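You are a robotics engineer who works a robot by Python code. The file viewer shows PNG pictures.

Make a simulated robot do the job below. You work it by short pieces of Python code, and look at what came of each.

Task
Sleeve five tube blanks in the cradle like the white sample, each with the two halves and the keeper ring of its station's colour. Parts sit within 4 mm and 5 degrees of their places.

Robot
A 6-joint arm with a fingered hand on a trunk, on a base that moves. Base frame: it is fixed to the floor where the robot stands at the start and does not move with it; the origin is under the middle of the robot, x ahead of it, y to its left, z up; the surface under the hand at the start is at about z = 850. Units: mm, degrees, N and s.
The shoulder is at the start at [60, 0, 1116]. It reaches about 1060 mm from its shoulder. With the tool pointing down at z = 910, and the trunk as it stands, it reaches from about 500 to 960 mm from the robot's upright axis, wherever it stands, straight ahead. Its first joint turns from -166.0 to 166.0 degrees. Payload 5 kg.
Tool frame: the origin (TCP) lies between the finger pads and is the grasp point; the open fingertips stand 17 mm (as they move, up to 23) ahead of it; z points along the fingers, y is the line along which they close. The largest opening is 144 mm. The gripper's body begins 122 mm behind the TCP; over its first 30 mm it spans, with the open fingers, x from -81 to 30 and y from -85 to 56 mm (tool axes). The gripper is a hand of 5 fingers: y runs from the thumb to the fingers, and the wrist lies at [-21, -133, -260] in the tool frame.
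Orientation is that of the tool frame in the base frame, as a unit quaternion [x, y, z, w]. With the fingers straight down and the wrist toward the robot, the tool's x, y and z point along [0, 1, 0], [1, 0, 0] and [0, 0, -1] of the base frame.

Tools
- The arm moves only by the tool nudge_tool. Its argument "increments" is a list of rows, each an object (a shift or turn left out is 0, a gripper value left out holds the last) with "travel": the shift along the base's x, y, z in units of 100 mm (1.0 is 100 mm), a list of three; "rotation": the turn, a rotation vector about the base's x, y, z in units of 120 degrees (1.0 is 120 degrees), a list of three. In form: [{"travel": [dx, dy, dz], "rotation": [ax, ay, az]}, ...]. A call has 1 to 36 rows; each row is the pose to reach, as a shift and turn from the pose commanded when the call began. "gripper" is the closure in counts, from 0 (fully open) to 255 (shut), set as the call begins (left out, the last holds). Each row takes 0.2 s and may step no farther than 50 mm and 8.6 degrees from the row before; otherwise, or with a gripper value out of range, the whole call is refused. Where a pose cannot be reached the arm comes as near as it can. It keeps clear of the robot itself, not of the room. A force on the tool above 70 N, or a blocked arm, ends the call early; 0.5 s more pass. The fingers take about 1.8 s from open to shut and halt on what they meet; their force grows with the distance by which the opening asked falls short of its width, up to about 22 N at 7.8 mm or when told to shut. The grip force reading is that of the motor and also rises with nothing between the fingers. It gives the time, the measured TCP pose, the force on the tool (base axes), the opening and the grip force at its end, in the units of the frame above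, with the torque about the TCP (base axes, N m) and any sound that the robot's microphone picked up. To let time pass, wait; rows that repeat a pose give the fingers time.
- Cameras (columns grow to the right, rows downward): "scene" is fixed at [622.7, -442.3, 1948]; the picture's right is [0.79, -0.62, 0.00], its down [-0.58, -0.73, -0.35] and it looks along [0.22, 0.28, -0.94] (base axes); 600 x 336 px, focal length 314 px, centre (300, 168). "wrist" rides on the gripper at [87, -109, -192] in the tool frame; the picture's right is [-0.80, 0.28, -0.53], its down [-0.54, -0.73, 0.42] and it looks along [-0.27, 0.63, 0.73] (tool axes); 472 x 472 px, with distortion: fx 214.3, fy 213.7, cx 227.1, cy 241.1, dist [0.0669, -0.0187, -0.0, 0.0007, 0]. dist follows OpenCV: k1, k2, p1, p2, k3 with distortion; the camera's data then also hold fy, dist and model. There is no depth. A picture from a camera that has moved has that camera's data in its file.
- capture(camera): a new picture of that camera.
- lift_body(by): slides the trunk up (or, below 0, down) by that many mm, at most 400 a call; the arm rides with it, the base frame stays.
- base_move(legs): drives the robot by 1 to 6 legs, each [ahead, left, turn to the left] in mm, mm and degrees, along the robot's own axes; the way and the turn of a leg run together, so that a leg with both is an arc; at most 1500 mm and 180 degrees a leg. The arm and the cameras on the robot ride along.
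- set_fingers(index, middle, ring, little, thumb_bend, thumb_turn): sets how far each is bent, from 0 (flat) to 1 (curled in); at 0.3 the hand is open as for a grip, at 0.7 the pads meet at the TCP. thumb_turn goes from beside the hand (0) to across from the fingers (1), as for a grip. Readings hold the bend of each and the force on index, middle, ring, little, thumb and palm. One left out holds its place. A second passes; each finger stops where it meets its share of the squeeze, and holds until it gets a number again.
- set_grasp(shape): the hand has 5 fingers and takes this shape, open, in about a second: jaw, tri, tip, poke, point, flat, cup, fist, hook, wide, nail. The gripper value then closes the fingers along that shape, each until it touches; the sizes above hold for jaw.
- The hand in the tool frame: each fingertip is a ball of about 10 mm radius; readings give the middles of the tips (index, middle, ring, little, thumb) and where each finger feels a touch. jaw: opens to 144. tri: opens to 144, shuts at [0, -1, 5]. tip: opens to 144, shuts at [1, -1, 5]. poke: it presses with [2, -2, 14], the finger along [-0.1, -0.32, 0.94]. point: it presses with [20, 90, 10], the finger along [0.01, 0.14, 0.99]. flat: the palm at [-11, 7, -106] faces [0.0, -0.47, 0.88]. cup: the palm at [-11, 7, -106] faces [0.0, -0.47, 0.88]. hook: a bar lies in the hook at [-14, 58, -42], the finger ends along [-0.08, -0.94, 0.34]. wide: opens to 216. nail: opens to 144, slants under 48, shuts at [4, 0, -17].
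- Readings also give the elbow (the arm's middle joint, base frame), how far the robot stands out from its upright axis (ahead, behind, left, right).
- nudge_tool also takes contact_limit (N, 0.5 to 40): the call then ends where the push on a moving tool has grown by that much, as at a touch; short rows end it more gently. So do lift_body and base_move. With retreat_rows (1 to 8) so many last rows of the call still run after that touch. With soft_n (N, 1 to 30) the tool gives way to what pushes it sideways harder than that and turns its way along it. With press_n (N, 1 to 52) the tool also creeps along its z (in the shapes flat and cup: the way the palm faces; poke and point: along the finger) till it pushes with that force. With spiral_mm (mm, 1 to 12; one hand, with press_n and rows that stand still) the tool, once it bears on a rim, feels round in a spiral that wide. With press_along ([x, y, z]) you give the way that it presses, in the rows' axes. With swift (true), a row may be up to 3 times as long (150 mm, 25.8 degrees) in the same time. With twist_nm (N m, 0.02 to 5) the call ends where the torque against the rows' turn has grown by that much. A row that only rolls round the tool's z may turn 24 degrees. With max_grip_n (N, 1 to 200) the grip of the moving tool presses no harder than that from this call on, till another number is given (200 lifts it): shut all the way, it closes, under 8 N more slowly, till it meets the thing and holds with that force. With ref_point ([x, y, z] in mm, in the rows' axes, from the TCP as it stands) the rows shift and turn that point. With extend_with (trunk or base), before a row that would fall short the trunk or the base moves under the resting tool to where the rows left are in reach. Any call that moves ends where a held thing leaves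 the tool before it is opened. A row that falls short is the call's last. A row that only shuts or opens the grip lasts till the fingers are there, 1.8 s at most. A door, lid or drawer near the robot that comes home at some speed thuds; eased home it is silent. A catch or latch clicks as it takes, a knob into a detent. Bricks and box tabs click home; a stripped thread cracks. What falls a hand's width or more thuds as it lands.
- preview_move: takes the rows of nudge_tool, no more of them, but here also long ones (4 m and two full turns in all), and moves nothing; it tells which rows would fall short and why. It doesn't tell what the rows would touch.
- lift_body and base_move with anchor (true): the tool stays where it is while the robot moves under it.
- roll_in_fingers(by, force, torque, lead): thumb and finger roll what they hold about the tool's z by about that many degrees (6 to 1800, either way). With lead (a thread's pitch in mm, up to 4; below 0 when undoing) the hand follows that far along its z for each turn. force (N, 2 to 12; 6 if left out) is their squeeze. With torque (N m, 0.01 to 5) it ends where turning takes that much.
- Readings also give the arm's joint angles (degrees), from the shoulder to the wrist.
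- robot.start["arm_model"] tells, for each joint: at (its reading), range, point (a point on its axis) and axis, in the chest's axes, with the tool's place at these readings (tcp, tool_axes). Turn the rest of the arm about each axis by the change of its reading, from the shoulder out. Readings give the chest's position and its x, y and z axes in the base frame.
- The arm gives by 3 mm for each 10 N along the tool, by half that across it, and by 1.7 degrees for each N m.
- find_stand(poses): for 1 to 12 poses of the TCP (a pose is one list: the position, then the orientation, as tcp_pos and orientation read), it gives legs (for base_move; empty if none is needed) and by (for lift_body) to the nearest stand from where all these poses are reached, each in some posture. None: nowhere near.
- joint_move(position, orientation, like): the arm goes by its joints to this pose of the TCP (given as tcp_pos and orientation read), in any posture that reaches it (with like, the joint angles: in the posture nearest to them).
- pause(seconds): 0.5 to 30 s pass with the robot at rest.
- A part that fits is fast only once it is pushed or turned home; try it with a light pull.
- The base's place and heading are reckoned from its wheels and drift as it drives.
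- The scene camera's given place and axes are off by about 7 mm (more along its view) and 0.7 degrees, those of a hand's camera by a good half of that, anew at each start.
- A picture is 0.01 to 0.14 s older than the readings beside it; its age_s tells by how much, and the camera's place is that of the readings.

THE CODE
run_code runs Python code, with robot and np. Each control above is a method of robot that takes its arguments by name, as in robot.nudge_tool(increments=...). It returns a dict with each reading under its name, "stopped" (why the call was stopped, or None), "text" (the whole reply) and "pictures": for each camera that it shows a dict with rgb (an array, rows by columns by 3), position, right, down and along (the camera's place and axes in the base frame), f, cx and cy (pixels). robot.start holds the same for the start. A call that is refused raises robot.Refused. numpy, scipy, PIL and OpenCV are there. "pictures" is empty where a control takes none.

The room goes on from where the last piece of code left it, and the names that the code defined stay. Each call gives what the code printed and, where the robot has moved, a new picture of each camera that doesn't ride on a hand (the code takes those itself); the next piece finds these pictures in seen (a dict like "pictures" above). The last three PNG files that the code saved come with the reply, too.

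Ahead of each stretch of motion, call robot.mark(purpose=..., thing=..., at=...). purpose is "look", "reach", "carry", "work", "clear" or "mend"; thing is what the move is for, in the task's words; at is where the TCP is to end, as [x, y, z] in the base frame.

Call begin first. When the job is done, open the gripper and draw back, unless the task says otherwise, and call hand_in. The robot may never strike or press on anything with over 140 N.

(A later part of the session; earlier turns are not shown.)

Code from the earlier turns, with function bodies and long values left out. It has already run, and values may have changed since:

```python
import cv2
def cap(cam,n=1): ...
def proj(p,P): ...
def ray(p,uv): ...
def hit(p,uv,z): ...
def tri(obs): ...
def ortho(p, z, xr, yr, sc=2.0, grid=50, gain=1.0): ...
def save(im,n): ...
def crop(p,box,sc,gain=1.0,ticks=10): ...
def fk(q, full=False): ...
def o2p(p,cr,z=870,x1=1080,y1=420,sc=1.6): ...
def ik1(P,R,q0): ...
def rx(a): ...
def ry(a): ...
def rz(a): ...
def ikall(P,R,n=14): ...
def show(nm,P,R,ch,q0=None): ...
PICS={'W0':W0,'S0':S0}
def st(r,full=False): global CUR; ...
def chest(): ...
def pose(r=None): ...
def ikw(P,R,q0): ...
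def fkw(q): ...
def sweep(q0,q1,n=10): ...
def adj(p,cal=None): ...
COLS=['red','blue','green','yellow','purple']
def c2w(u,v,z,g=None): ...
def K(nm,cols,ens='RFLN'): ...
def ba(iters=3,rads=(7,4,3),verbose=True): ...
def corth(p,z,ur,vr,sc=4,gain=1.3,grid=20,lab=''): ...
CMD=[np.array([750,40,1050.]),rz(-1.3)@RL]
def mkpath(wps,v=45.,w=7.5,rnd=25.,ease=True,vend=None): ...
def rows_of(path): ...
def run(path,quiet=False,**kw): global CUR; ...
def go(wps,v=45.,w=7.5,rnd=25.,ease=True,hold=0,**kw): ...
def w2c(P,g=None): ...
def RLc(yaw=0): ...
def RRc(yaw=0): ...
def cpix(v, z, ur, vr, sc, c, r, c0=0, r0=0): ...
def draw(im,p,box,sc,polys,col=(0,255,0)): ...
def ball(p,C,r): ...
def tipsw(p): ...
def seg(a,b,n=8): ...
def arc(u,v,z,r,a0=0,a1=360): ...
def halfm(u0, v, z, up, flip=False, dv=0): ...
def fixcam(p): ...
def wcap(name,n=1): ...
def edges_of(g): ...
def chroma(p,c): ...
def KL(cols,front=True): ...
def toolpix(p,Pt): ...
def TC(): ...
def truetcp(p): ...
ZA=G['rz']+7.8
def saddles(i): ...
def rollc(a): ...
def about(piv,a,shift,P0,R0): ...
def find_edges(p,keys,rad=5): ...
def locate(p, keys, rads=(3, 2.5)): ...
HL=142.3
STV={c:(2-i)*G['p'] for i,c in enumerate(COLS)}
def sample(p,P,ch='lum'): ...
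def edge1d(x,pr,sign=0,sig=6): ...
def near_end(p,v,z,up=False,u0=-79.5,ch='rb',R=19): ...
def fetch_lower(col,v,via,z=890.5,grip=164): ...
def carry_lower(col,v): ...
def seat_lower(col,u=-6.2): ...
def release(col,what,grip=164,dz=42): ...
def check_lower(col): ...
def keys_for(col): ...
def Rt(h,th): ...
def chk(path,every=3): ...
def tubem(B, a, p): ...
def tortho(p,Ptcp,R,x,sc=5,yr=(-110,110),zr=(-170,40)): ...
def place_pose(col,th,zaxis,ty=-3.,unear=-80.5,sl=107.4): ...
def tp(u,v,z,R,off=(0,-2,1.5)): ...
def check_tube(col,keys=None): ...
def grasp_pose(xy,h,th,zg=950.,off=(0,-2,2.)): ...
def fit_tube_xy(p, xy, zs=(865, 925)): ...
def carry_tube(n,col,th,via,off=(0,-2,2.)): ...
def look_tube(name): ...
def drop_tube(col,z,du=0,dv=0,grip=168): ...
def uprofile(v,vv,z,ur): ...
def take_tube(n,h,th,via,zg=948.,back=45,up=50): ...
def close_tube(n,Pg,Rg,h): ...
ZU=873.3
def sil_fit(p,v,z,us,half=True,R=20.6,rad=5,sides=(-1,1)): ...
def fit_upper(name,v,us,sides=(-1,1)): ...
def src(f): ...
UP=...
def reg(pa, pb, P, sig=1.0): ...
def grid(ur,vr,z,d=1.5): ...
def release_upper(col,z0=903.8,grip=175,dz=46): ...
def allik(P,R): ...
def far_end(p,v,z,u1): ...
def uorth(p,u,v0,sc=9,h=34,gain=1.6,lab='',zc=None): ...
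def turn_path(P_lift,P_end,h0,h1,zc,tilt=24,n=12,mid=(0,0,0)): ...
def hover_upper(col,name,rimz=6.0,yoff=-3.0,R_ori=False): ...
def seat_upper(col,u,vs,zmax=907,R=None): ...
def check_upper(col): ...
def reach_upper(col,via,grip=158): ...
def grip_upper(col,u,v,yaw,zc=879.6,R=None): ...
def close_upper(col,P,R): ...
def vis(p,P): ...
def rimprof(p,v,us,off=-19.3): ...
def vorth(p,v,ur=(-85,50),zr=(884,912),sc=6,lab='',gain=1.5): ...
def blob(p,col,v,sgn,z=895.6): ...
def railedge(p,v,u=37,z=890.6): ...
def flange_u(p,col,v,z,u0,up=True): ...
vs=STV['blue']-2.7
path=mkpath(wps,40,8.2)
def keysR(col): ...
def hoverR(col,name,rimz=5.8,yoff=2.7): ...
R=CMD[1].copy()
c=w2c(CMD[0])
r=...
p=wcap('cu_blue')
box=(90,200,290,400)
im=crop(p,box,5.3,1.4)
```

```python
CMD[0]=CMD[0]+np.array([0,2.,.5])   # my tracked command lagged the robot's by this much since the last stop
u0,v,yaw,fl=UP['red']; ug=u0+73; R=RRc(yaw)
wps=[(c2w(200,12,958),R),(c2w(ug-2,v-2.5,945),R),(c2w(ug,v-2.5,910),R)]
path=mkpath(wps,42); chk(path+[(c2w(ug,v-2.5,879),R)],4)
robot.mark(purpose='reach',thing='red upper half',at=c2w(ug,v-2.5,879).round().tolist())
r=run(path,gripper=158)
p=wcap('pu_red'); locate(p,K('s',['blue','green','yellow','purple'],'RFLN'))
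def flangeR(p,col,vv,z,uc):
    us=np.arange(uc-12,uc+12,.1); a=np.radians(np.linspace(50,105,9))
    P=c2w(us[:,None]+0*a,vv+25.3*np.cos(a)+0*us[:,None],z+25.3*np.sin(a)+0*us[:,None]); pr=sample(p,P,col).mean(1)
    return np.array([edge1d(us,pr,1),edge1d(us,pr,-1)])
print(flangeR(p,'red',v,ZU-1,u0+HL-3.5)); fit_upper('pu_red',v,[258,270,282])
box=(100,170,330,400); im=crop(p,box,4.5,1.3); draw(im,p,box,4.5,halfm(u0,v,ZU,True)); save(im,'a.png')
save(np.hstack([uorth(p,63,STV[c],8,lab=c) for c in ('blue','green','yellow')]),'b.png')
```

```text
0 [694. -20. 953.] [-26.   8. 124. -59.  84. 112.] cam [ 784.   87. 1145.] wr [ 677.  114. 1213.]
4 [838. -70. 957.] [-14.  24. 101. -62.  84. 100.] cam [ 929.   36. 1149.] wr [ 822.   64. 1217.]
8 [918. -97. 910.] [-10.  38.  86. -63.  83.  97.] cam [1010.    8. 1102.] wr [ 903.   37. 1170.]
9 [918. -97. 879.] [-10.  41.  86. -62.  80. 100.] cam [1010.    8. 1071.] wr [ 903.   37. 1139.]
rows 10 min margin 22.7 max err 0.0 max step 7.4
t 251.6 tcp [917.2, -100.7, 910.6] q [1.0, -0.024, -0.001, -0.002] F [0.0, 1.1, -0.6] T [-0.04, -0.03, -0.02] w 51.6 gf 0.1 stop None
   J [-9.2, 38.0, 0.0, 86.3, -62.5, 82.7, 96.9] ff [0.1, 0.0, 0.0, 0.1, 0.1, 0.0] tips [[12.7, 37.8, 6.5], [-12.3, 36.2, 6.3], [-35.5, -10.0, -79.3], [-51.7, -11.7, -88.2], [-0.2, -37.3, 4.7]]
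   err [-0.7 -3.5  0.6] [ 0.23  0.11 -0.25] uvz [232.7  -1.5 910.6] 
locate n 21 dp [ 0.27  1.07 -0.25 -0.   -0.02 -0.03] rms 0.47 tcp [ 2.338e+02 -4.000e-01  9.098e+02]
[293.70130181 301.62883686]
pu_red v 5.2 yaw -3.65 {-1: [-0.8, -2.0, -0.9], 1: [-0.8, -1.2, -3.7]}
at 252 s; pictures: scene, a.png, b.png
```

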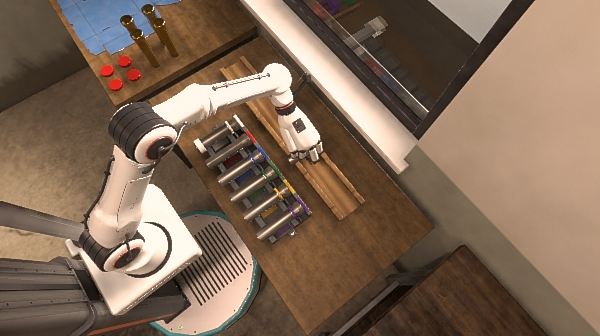

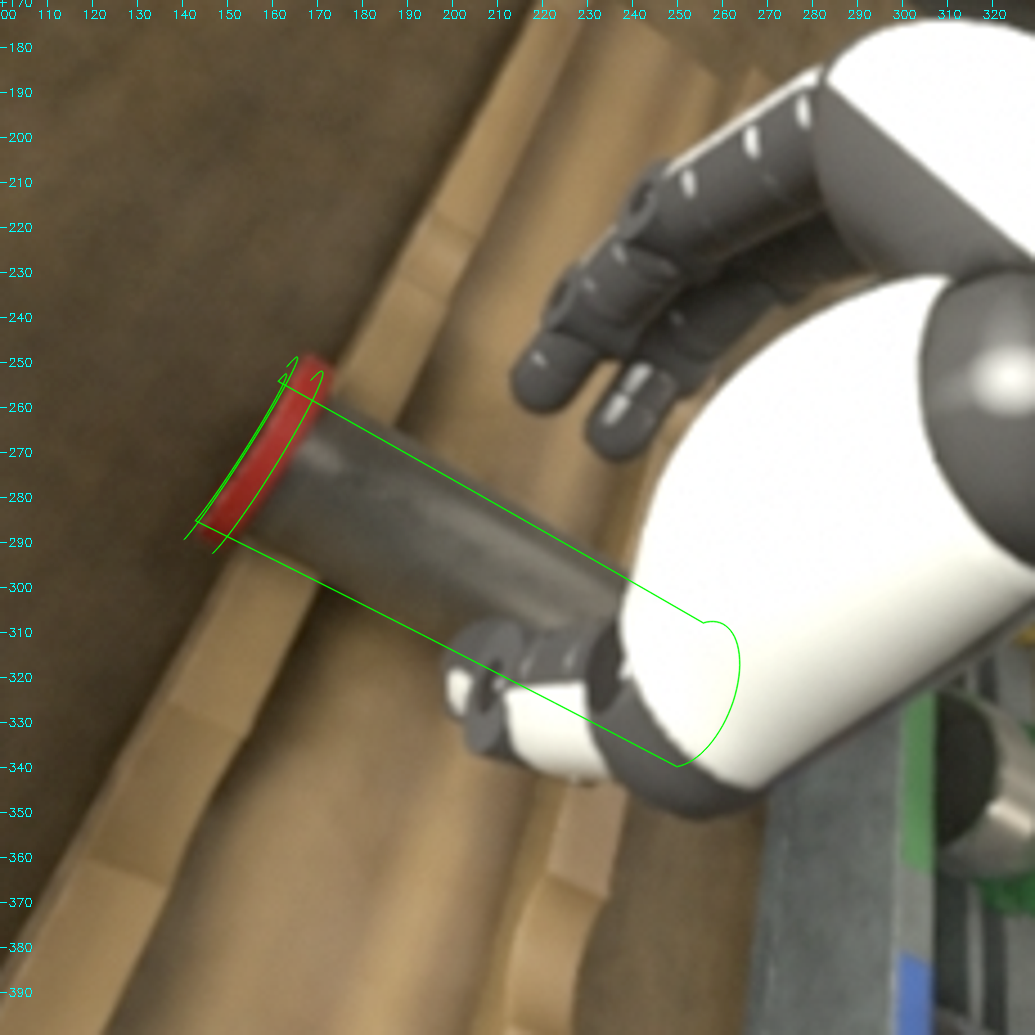

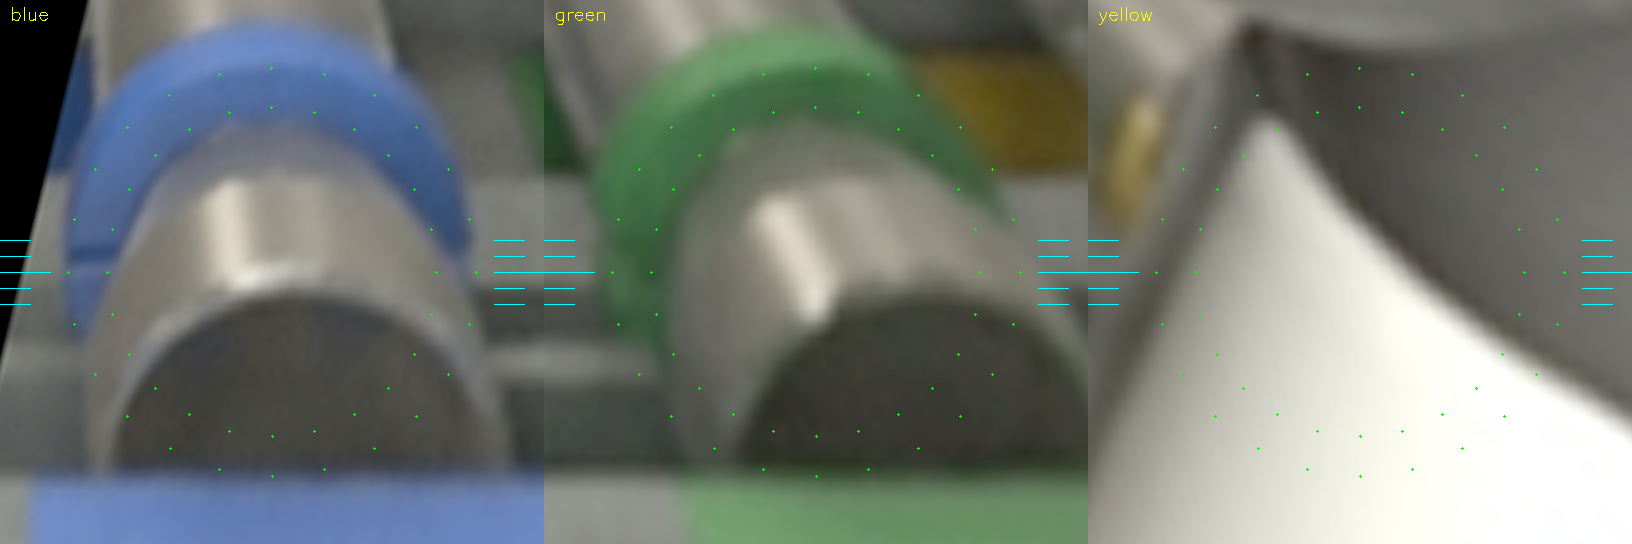

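```python
r=go([(c2w(231.3,3.6,899),R),(c2w(231.3,3.6,879.6),R)],v=10,ease=False,contact_limit=4)
kk=K('s',['blue','green'],'RFLN')
p=wcap('gu_red'); locate(p,kk); z=(r['tcp_pos'][2]+truetcp(p)[0][2])/2; print('z',z)
if not r['stopped'] and 878.6<z<881:
    r=run([tuple(CMD)]*3,gripper=255,max_grip_n=10); print(r.get('touch'))
    p=wcap('ku_red'); locate(p,kk); t=w2c(truetcp(p)[0]); f=flangeR(p,'red',t[1]+2,ZU-1,298); print(f,'flange mid off',np.mean(f)-t[0])
box=(100,170,330,400); im=crop(p,box,4.5,1.3); draw(im,p,box,4.5,halfm(159,4,ZU,True,dv=-2)); save(im,'a.png')
save(np.hstack([uorth(PICS['gu_red'],63,STV[c],8,lab=c) for c in ('blue','green')]),'b.png')
```

```text
t 253.3 tcp [916.1, -98.6, 879.5] q [1.0, -0.024, -0.001, -0.001] F [0.1, -0.2, -0.3] T [-0.02, 0.04, 0.01] w 51.6 gf 0.2 stop None
   J [-9.5, 40.4, 0.0, 87.1, -62.1, 79.8, 100.2] ff [0.0, 0.1, 0.0, 0.1, 0.0, 0.0] tips [[12.7, 37.8, 6.5], [-12.3, 36.2, 6.3], [-35.5, -10.0, -79.3], [-51.7, -11.7, -88.2], [-0.2, -37.3, 4.7]]
   err [ 0.2 -3.  -0.1] [ 0.12  0.11 -0.25] uvz [2.316e+02 6.000e-01 8.795e+02] 
locate n 22 dp [-0.15  0.79  0.04  0.    0.01 -0.03] rms 0.37 tcp [232.1   1.8 879.2]
z 879.3562944319751
t 255.2 tcp [916.3, -98.8, 879.2] q [1.0, -0.024, -0.001, -0.002] F [-0.3, 0.1, -0.3] T [-0.03, -0.01, 0.0] w 37.3 gf 10.1 stop None
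   J [-9.4, 40.5, 0.0, 87.0, -62.1, 79.7, 100.2] ff [5.3, 4.2, 0.1, 0.0, 9.3, 0.0] tips [[12.7, 26.9, 6.7], [-12.1, 28.0, 5.6], [-35.0, -8.9, -89.6], [-51.6, -8.9, -98.3], [0.5, -30.8, 4.0]]
   err [ 0.4 -3.2 -0.4] [ 0.23  0.11 -0.25] uvz [2.318e+02 4.000e-01 8.792e+02] 
[[11.6, 19.9, 5.8], [-11.6, 20.1, 5.1], None, None, [-0.1, -22.4, 4.5]]
locate n 22 dp [ 0.03  0.11 -0.11 -0.01 -0.01 -0.23] rms 0.68 tcp [232.2   1.3 878.7]
[293.80058885 301.59900575] flange mid off 65.51450156085556
at 255 s; pictures: scene, a.png, b.png
```

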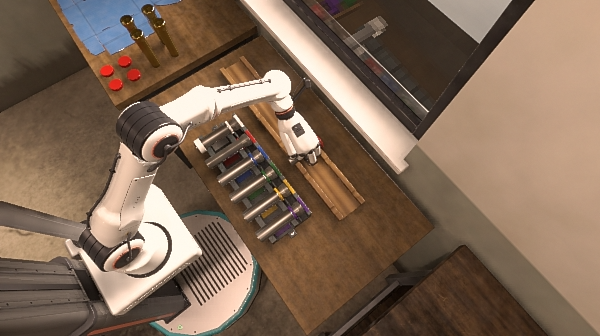

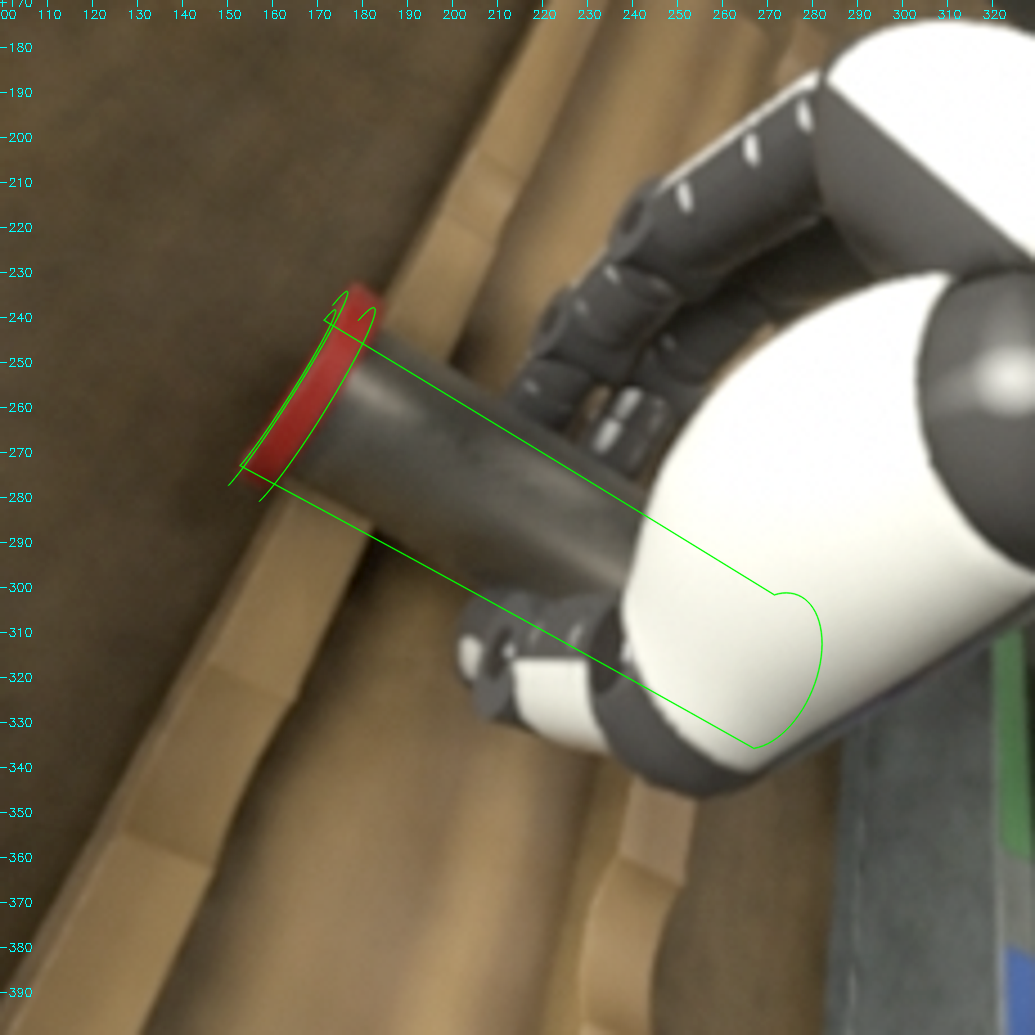

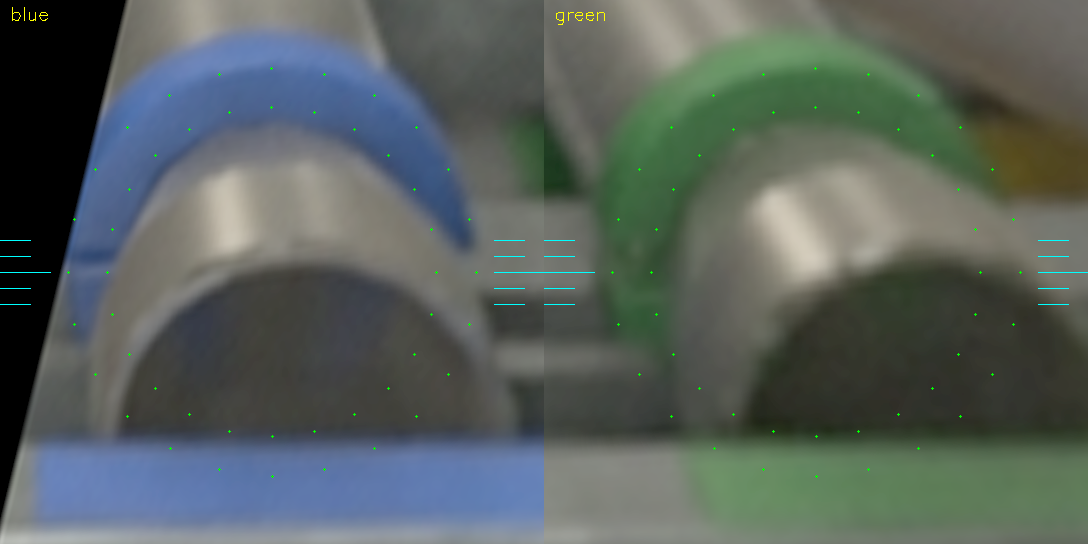

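```python
vs=STV['red']-1.2
wps=[(c2w(231.3,3.6,930),None),(c2w(195,28,964),None),(c2w(25,vs-18,962),RRc()),(c2w(-6.7,vs,950),None),(c2w(-6.7,vs,927),None)]
chk(mkpath(wps,40),4)
robot.mark(purpose='carry',thing='red upper half',at=c2w(-6.7,vs,904).round().tolist())
r=go(wps,v=40,hold=1); print(r.get('touch'))
p=hoverR('red','hu_red',rimz=5.2,yoff=1.2)
```

```text
0 [916. -96. 897.] [-10.  39.  87. -62.  81.  99.] cam [1008.   10. 1089.] wr [ 901.   38. 1157.]
4 [827. -33. 963.] [-18.  23. 101. -62.  88. 101.] cam [ 918.   73. 1155.] wr [ 811.  101. 1223.]
8 [697.  57. 956.] [-34.  13. 117. -57.  90. 114.] cam [ 787.  163. 1148.] wr [ 680.  190. 1216.]
10 [682.  66. 927.] [-36.  15. 119. -55.  86. 119.] cam [ 772.  173. 1119.] wr [ 665.  199. 1187.]
rows 11 min margin 27.6 max err 0.0 max step 5.4
t 257.9 tcp [682.3, 62.7, 927.1] q [1.0, -0.013, 0.0, 0.002] F [-0.3, 0.6, -1.6] T [0.01, -0.02, 0.02] w 37.3 gf 9.7 stop None
   J [-35.7, 15.0, 0.0, 119.5, -55.3, 86.4, 118.5] ff [4.8, 4.0, 0.1, 0.0, 8.4, 0.1] tips [[12.0, 26.8, 4.9], [-12.2, 27.1, 4.5], [-35.9, -6.0, -93.3], [-51.6, -8.2, -99.4], [-0.4, -30.4, 4.3]]
   err [ 0.3 -3.1  0.1] [-0.23  0.    0.01] uvz [ -6.4 155.7 927.1] 
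[[11.7, 18.4, 4.7], [-11.9, 20.2, 3.3], None, None, [0.1, -21.8, 6.1]]
locate n 64 dp [ 0.48  1.77 -0.11  0.01 -0.01  0.02] rms 0.7 tcp [ -5.2 157.4 927.3]
flange [57.2 65.1] cmd [ -6.7 158.9 927. ]
at 258 s; pictures: scene, a.png, b.png
```

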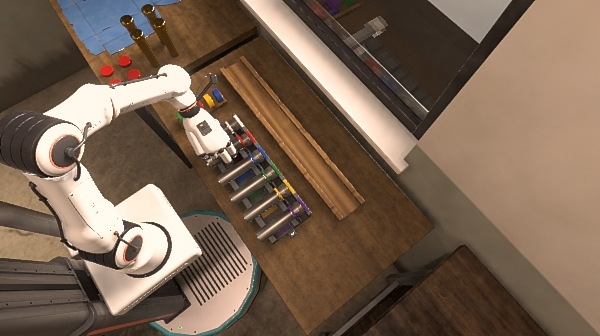

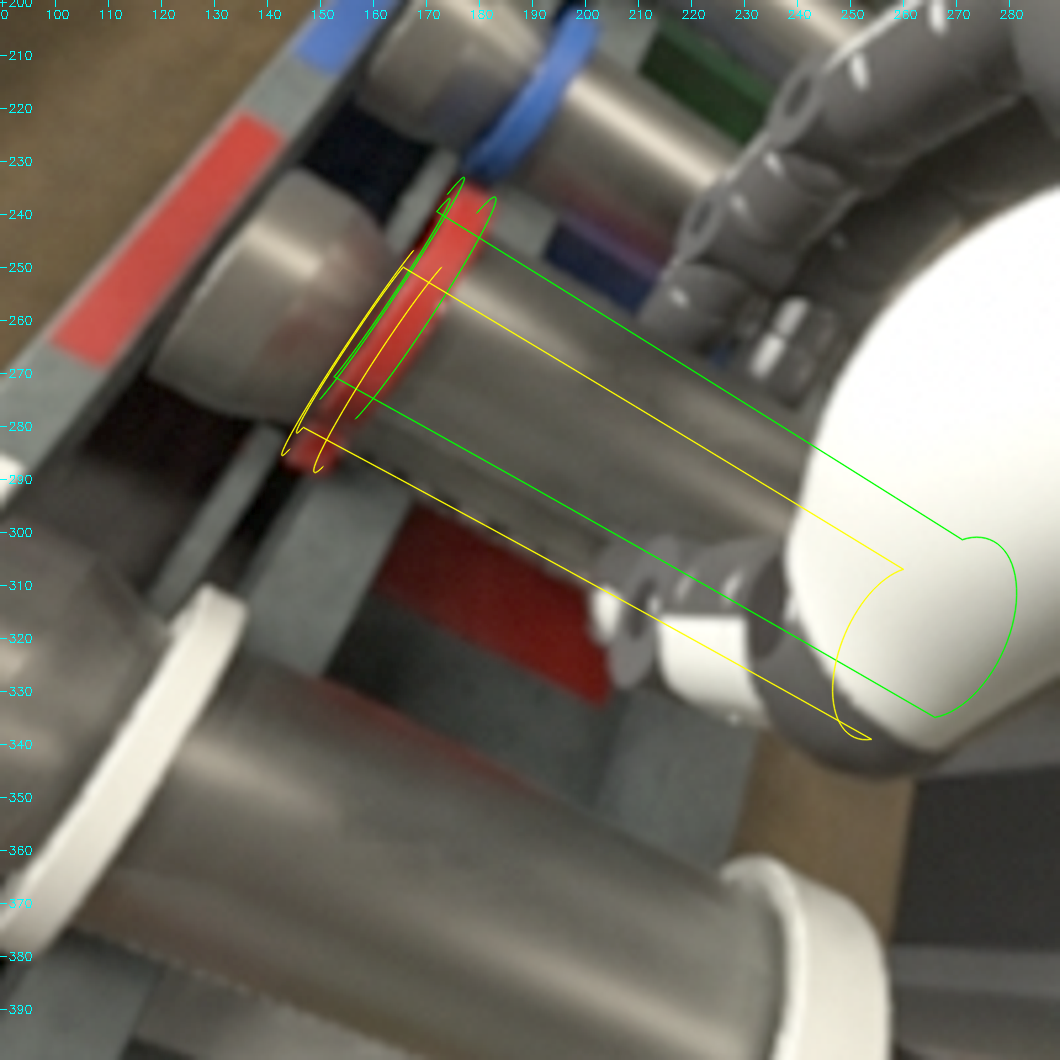

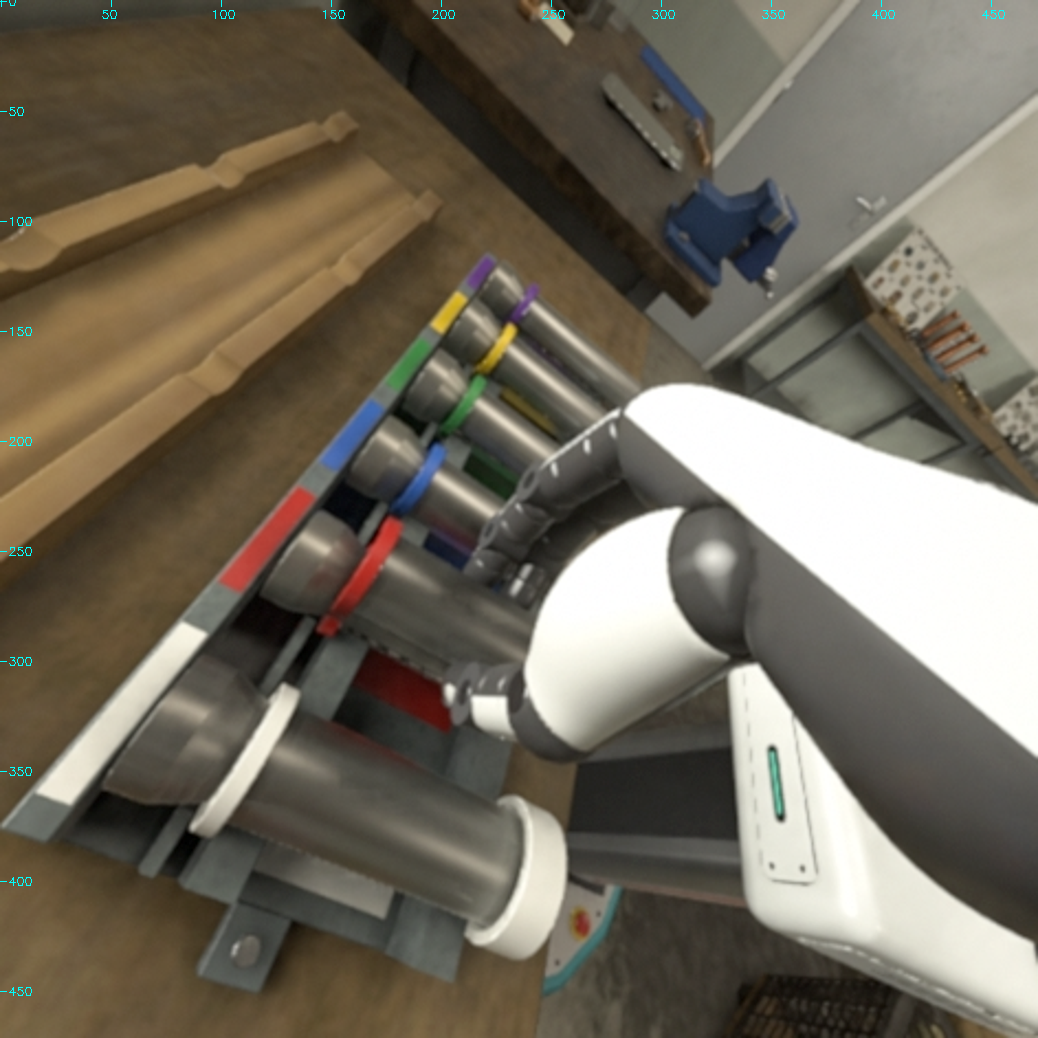

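```python
R=CMD[1].copy()
r=go([(c2w(-8.3,160.3,917),R),(c2w(-8.3,160.3,898),R)],v=6,ease=False,contact_limit=3.5); print(r.get('touch')); CMD[1]=R
if r['stopped']: CMD[0]=c2w(-8.3,160.3,r['tcp_pos'][2])
p=hoverR('red','su_red',rimz=5.2,yoff=1.2)
```

```text
t 259.7 tcp [680.4, 65.1, 905.3] q [1.0, -0.013, 0.0, 0.002] F [0.2, -0.4, -0.2] T [-0.02, 0.01, 0.01] w 37.4 gf 10.0 stop stopped in row 5: the force on the tool changed by as much as was asked; the commanded pose now lies on the row's line, as far along as the tool got
   J [-36.1, 17.4, 0.0, 120.0, -54.4, 83.4, 121.4] ff [5.1, 4.0, 0.1, 0.0, 8.7, 0.1] tips [[12.0, 26.8, 4.9], [-12.2, 27.1, 4.5], [-35.9, -6.0, -93.3], [-51.6, -8.2, -99.4], [-0.4, -30.4, 4.3]]
   TEXT: time_s: 259.7 | stopped in row 5: the force on the tool changed by as much as was asked; the commanded pose now lies on the row's line, as far along as the tool got
   err [-0.1 -2.2  7.3] [-0.23  0.    0.01] uvz [ -8.3 158.1 905.3] 
[[12.9, 19.7, 3.9], [-12.1, 19.8, 4.6], None, None, [0.7, -22.4, 4.7]]
locate n 62 dp [ 0.82  1.72  0.02  0.   -0.    0.04] rms 0.87 tcp [ -6.8 159.9 905.7]
flange [54.9 62.6] cmd [ -8.3 160.3 905.3]
at 260 s; pictures: scene, a.png, b.png
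```

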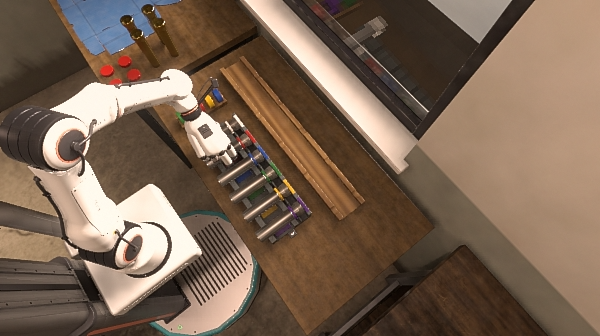

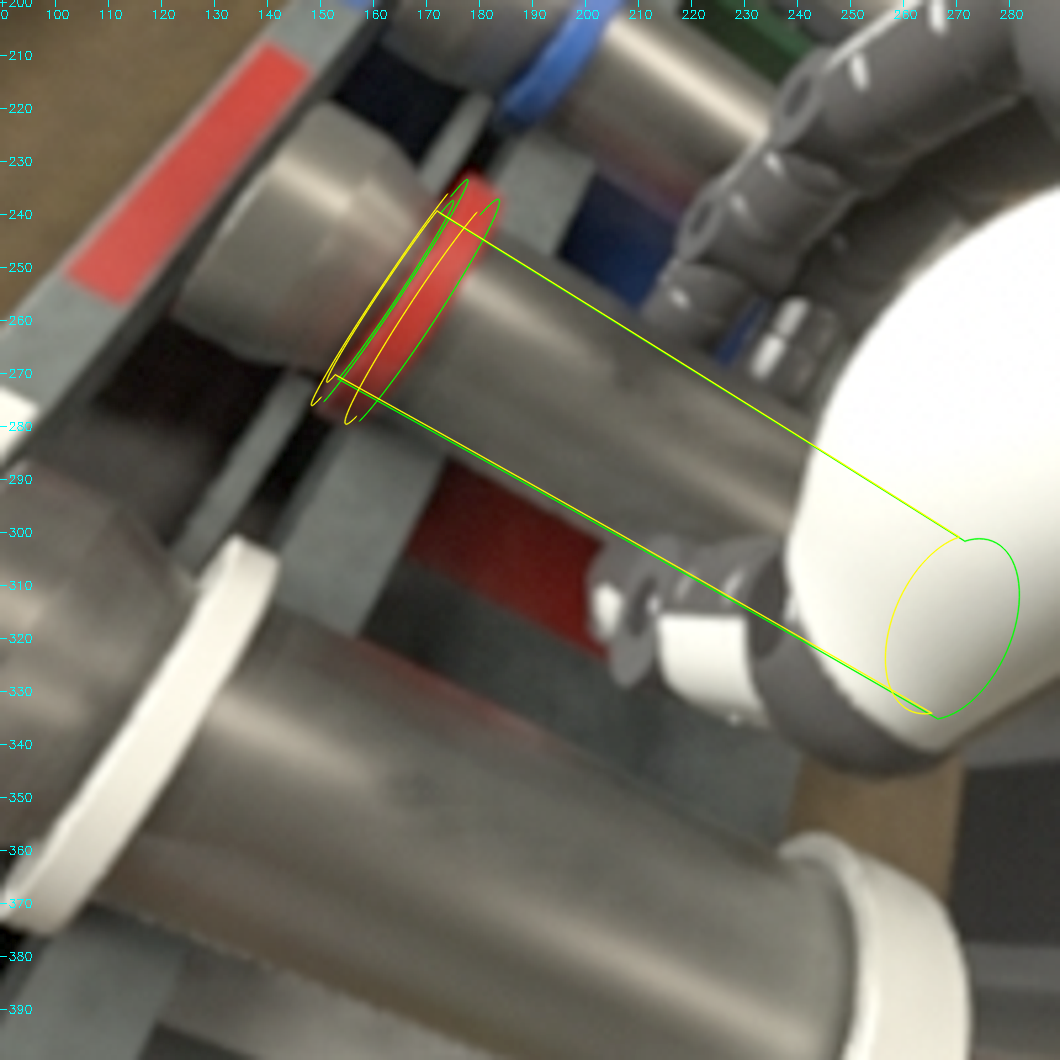

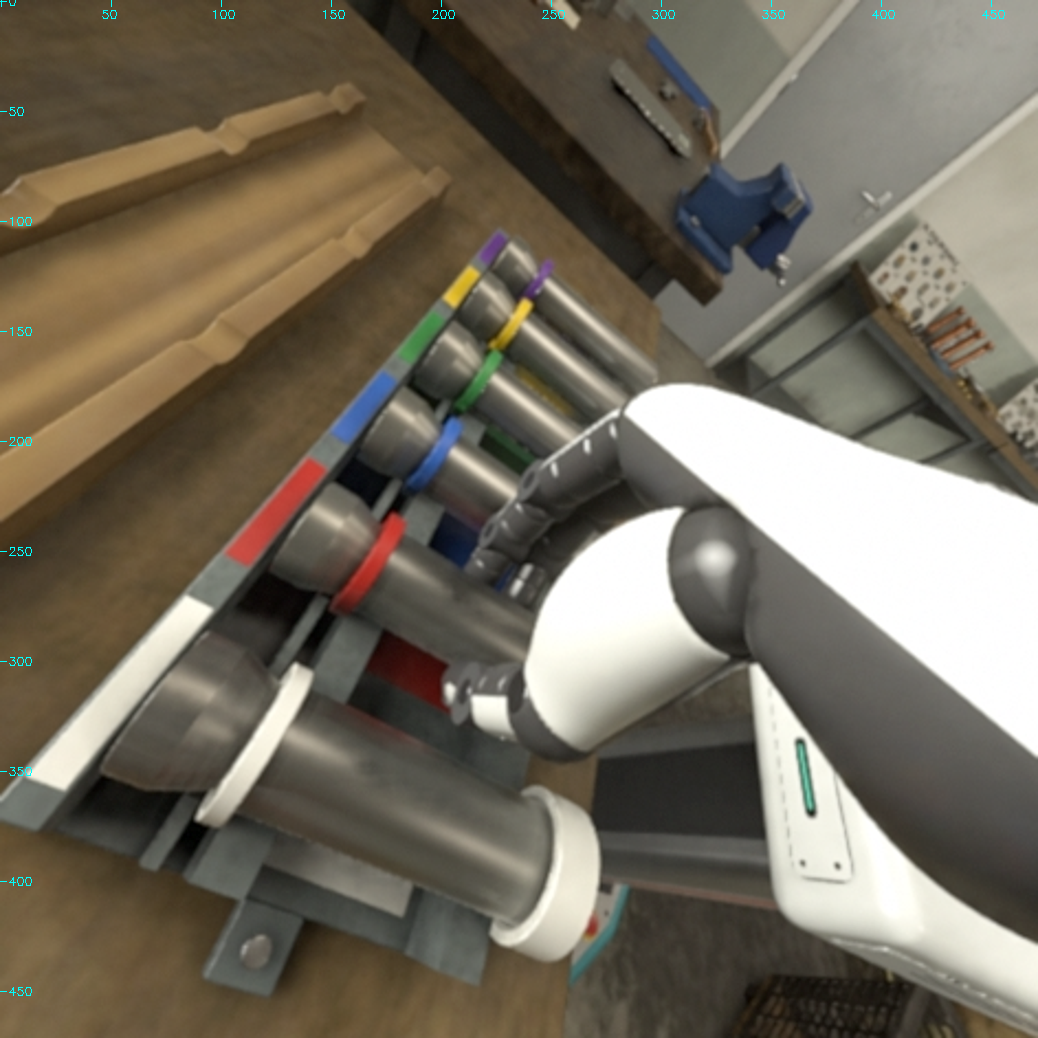

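```python
c=w2c(CMD[0])
robot.mark(purpose='clear',thing='red upper half',at=c2w(c[0],c[1],955).round().tolist())
r=robot.set_fingers(thumb_bend=round(CUR['bend'][4]-.045,3)); st(r); print(r['bend'],r.get('touch'))
if max(r['finger forces'])<2:
    r=run([(c2w(c[0],c[1]-d2,c[2]+d),CMD[1]) for d,d2 in ((4,1),(15,1),(36,0),(50,0))])
p=wcap('cu_red'); locate(p,keysR('red'))
for col,v in [('red',STV['red']),('blue',STV['blue']),('green',0)]: print(col,flangeR(p,col,v,897.4,59).round(1))
box=(90,200,290,400); im=crop(p,box,5.3,1.4); draw(im,p,box,5.3,halfm(-79.3,STV['red'],897.4,True)+halfm(-79.3,240.1,897.4,True)); save(im,'a.png')
```

```text
t 260.8 tcp [680.8, 64.4, 907.0] q [1.0, -0.013, 0.0, 0.001] F [-0.1, -0.8, -0.2] T [-0.06, -0.01, -0.01] w 53.1 gf 0.3 stop None
   J [-36.1, 17.3, 0.0, 120.2, -54.4, 83.3, 121.4] ff [0.6, 0.5, 0.1, 0.0, 0.0, 0.1] tips [[12.0, 28.0, 5.9], [-12.4, 28.4, 5.5], [-35.9, -6.0, -93.3], [-50.3, -8.1, -100.9], [-1.1, -39.5, 4.4]]
[0.6, 0.6, 1.0, 1.0, 0.56, 1.0] [[12.0, 19.0, 6.9], [-11.3, 18.5, 6.9], None, None, None]
t 262.2 tcp [682.3, 63.7, 955.7] q [1.0, -0.013, 0.0, 0.001] F [-0.2, 0.2, -0.2] T [0.01, 0.03, 0.02] w 53.0 gf 0.1 stop None
   J [-36.0, 12.0, 0.0, 118.7, -56.3, 90.6, 115.0] ff [0.1, 0.1, 0.0, 0.0, 0.0, 0.0] tips [[11.0, 27.0, 5.4], [-12.0, 27.3, 4.8], [-35.9, -6.0, -93.3], [-50.3, -8.1, -100.9], [-0.9, -40.6, 4.3]]
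   err [ 1.8 -3.6  0.4] [-0.11  0.    0.01] uvz [ -6.4 156.7 955.7] 
locate n 62 dp [-1.17  1.6  -0.28  0.01  0.02  0.04] rms 0.78 tcp [ -7.5 158.3 955.6]
red [54.1 61.9]
blue [54.1 62.1]
green [54.1 61.9]
at 262 s; pictures: scene, a.png
```

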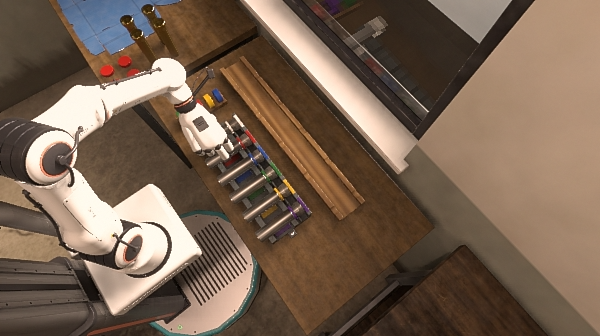

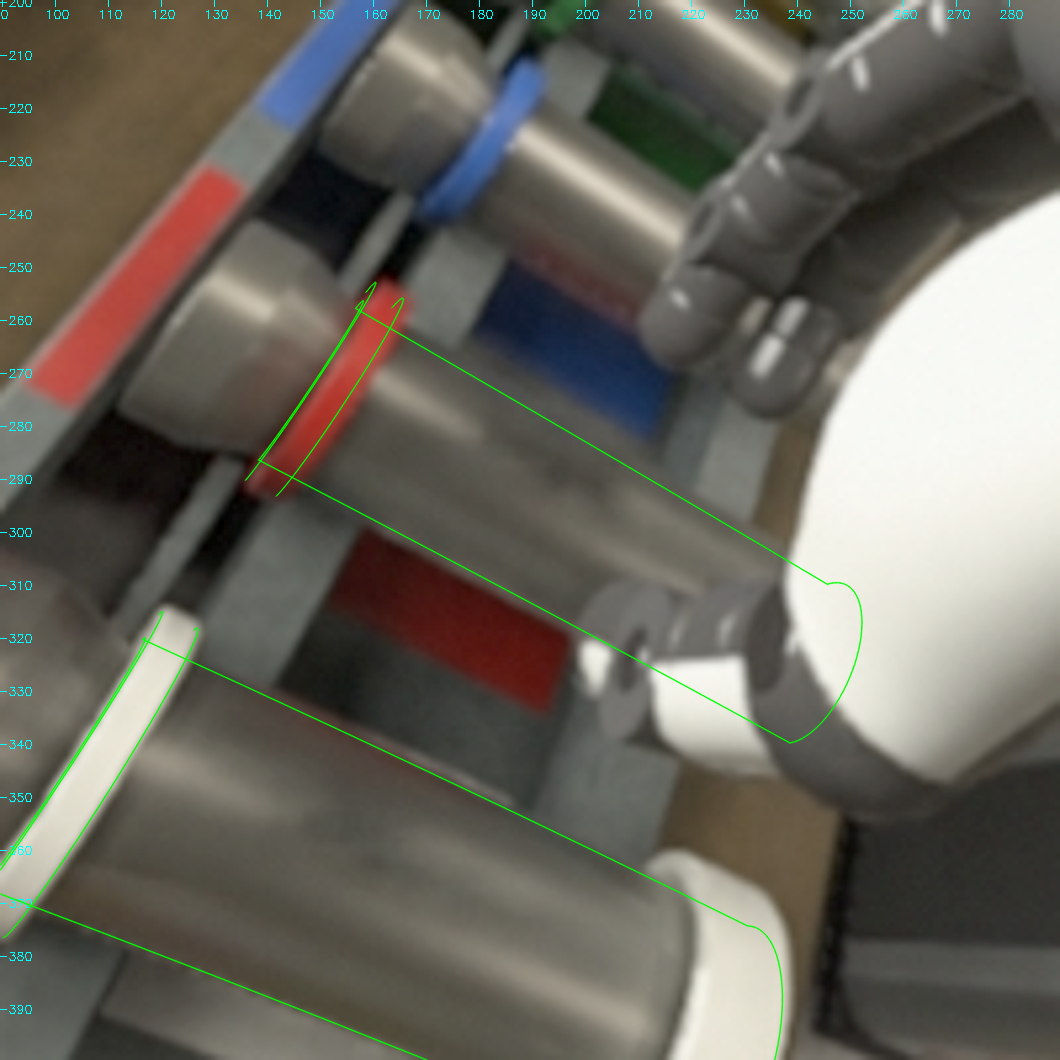

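```python
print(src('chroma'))
RC=['green','purple','red','yellow','blue']
for n,p in PICS.items():
    pa=adj(p); P=c2w(np.array([-55,29,113]),np.full(3,408),np.full(3,886.)); d=P-pa['position']; uv=proj(pa,P)
    ok=((d@pa['along'])>.45*np.linalg.norm(d,axis=1))&(uv>15).all(1)&(uv[:,0]<p['rgb'].shape[1]-15)&(uv[:,1]<p['rgb'].shape[0]-15)
    if ok.any() and np.linalg.norm(d,axis=1).min()<420: print(n,w2c(pa['position']).round(),uv.round().tolist(),ok)
```

```text
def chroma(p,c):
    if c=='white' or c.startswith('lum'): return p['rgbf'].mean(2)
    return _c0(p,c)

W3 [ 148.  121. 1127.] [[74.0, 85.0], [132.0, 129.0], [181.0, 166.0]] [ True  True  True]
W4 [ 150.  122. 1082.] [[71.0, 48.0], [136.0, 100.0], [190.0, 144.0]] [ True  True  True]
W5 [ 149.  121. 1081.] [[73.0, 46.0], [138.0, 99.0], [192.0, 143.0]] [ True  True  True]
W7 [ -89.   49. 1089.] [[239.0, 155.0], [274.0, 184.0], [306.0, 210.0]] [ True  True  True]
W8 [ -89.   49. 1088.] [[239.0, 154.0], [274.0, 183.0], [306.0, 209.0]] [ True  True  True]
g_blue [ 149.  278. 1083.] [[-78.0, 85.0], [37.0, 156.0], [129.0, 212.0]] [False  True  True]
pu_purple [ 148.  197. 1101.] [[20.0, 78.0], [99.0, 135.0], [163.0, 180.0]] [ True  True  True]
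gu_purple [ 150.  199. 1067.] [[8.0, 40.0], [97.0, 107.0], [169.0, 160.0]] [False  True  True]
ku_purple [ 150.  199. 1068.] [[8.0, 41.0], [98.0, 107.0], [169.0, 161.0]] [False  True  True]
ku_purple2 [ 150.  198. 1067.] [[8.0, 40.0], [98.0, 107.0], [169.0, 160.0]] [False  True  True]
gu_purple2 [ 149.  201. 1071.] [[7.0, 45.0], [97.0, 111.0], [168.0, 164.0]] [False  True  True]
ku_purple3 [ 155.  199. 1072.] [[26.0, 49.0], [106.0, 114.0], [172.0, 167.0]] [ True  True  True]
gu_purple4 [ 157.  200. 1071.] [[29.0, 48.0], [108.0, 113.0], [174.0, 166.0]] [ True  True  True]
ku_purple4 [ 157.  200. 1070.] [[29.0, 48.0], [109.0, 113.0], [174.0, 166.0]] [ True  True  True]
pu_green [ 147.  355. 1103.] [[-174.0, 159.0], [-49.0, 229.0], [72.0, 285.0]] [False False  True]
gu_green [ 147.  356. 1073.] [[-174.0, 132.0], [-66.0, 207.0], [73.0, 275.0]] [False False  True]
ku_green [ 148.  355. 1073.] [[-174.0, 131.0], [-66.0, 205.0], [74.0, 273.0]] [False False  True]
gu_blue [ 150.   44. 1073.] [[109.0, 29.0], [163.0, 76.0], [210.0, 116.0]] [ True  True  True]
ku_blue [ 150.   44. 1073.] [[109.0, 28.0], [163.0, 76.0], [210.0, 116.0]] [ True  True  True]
at 262 s; pictures: none, as the robot has not moved
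```

```python
RING={c:np.array([-55+42*i,408.,886.]) for i,c in enumerate(RC)}
RD={'R':28.,'W':20.,'r':22.,'yaw':0.}
def ringpolys(c3,R=None,W=None,r=None,ax=None):
    R=R or RD['R']; W=W or RD['W']; r=r or RD['r']
    return [arc(c3[0]+s*W/2,c3[1],c3[2],q) for s in(-1,1) for q in (R,r)]
views=['W3','W4','W7','g_blue','pu_purple','ku_purple3','pu_green','gu_green','gu_blue','ct_red']
ims=[]
for n in ['W4','g_blue','ku_purple3','gu_green','gu_blue','ct_red']:
    p=PICS[n]; uv=proj(adj(p),c2w(*np.array(list(RING.values())).T)); uv=uv[(uv[:,0]>0)&(uv[:,1]>0)]; m=uv.mean(0)
    x0=int(max(0,m[0]-100)); y0=int(max(0,m[1]-85)); box=(x0,y0,x0+200,y0+170); im=crop(p,box,3,1.2,ticks=0)
    for c in RC: draw(im,p,box,3,ringpolys(RING[c]))
    cv2.putText(im,n,(5,20),0,.6,(255,255,0),1); ims.append(im)
save(np.vstack([np.hstack(ims[:3]),np.hstack(ims[3:])]),'a.png')
```

```text
at 262 s; pictures: a.png
```

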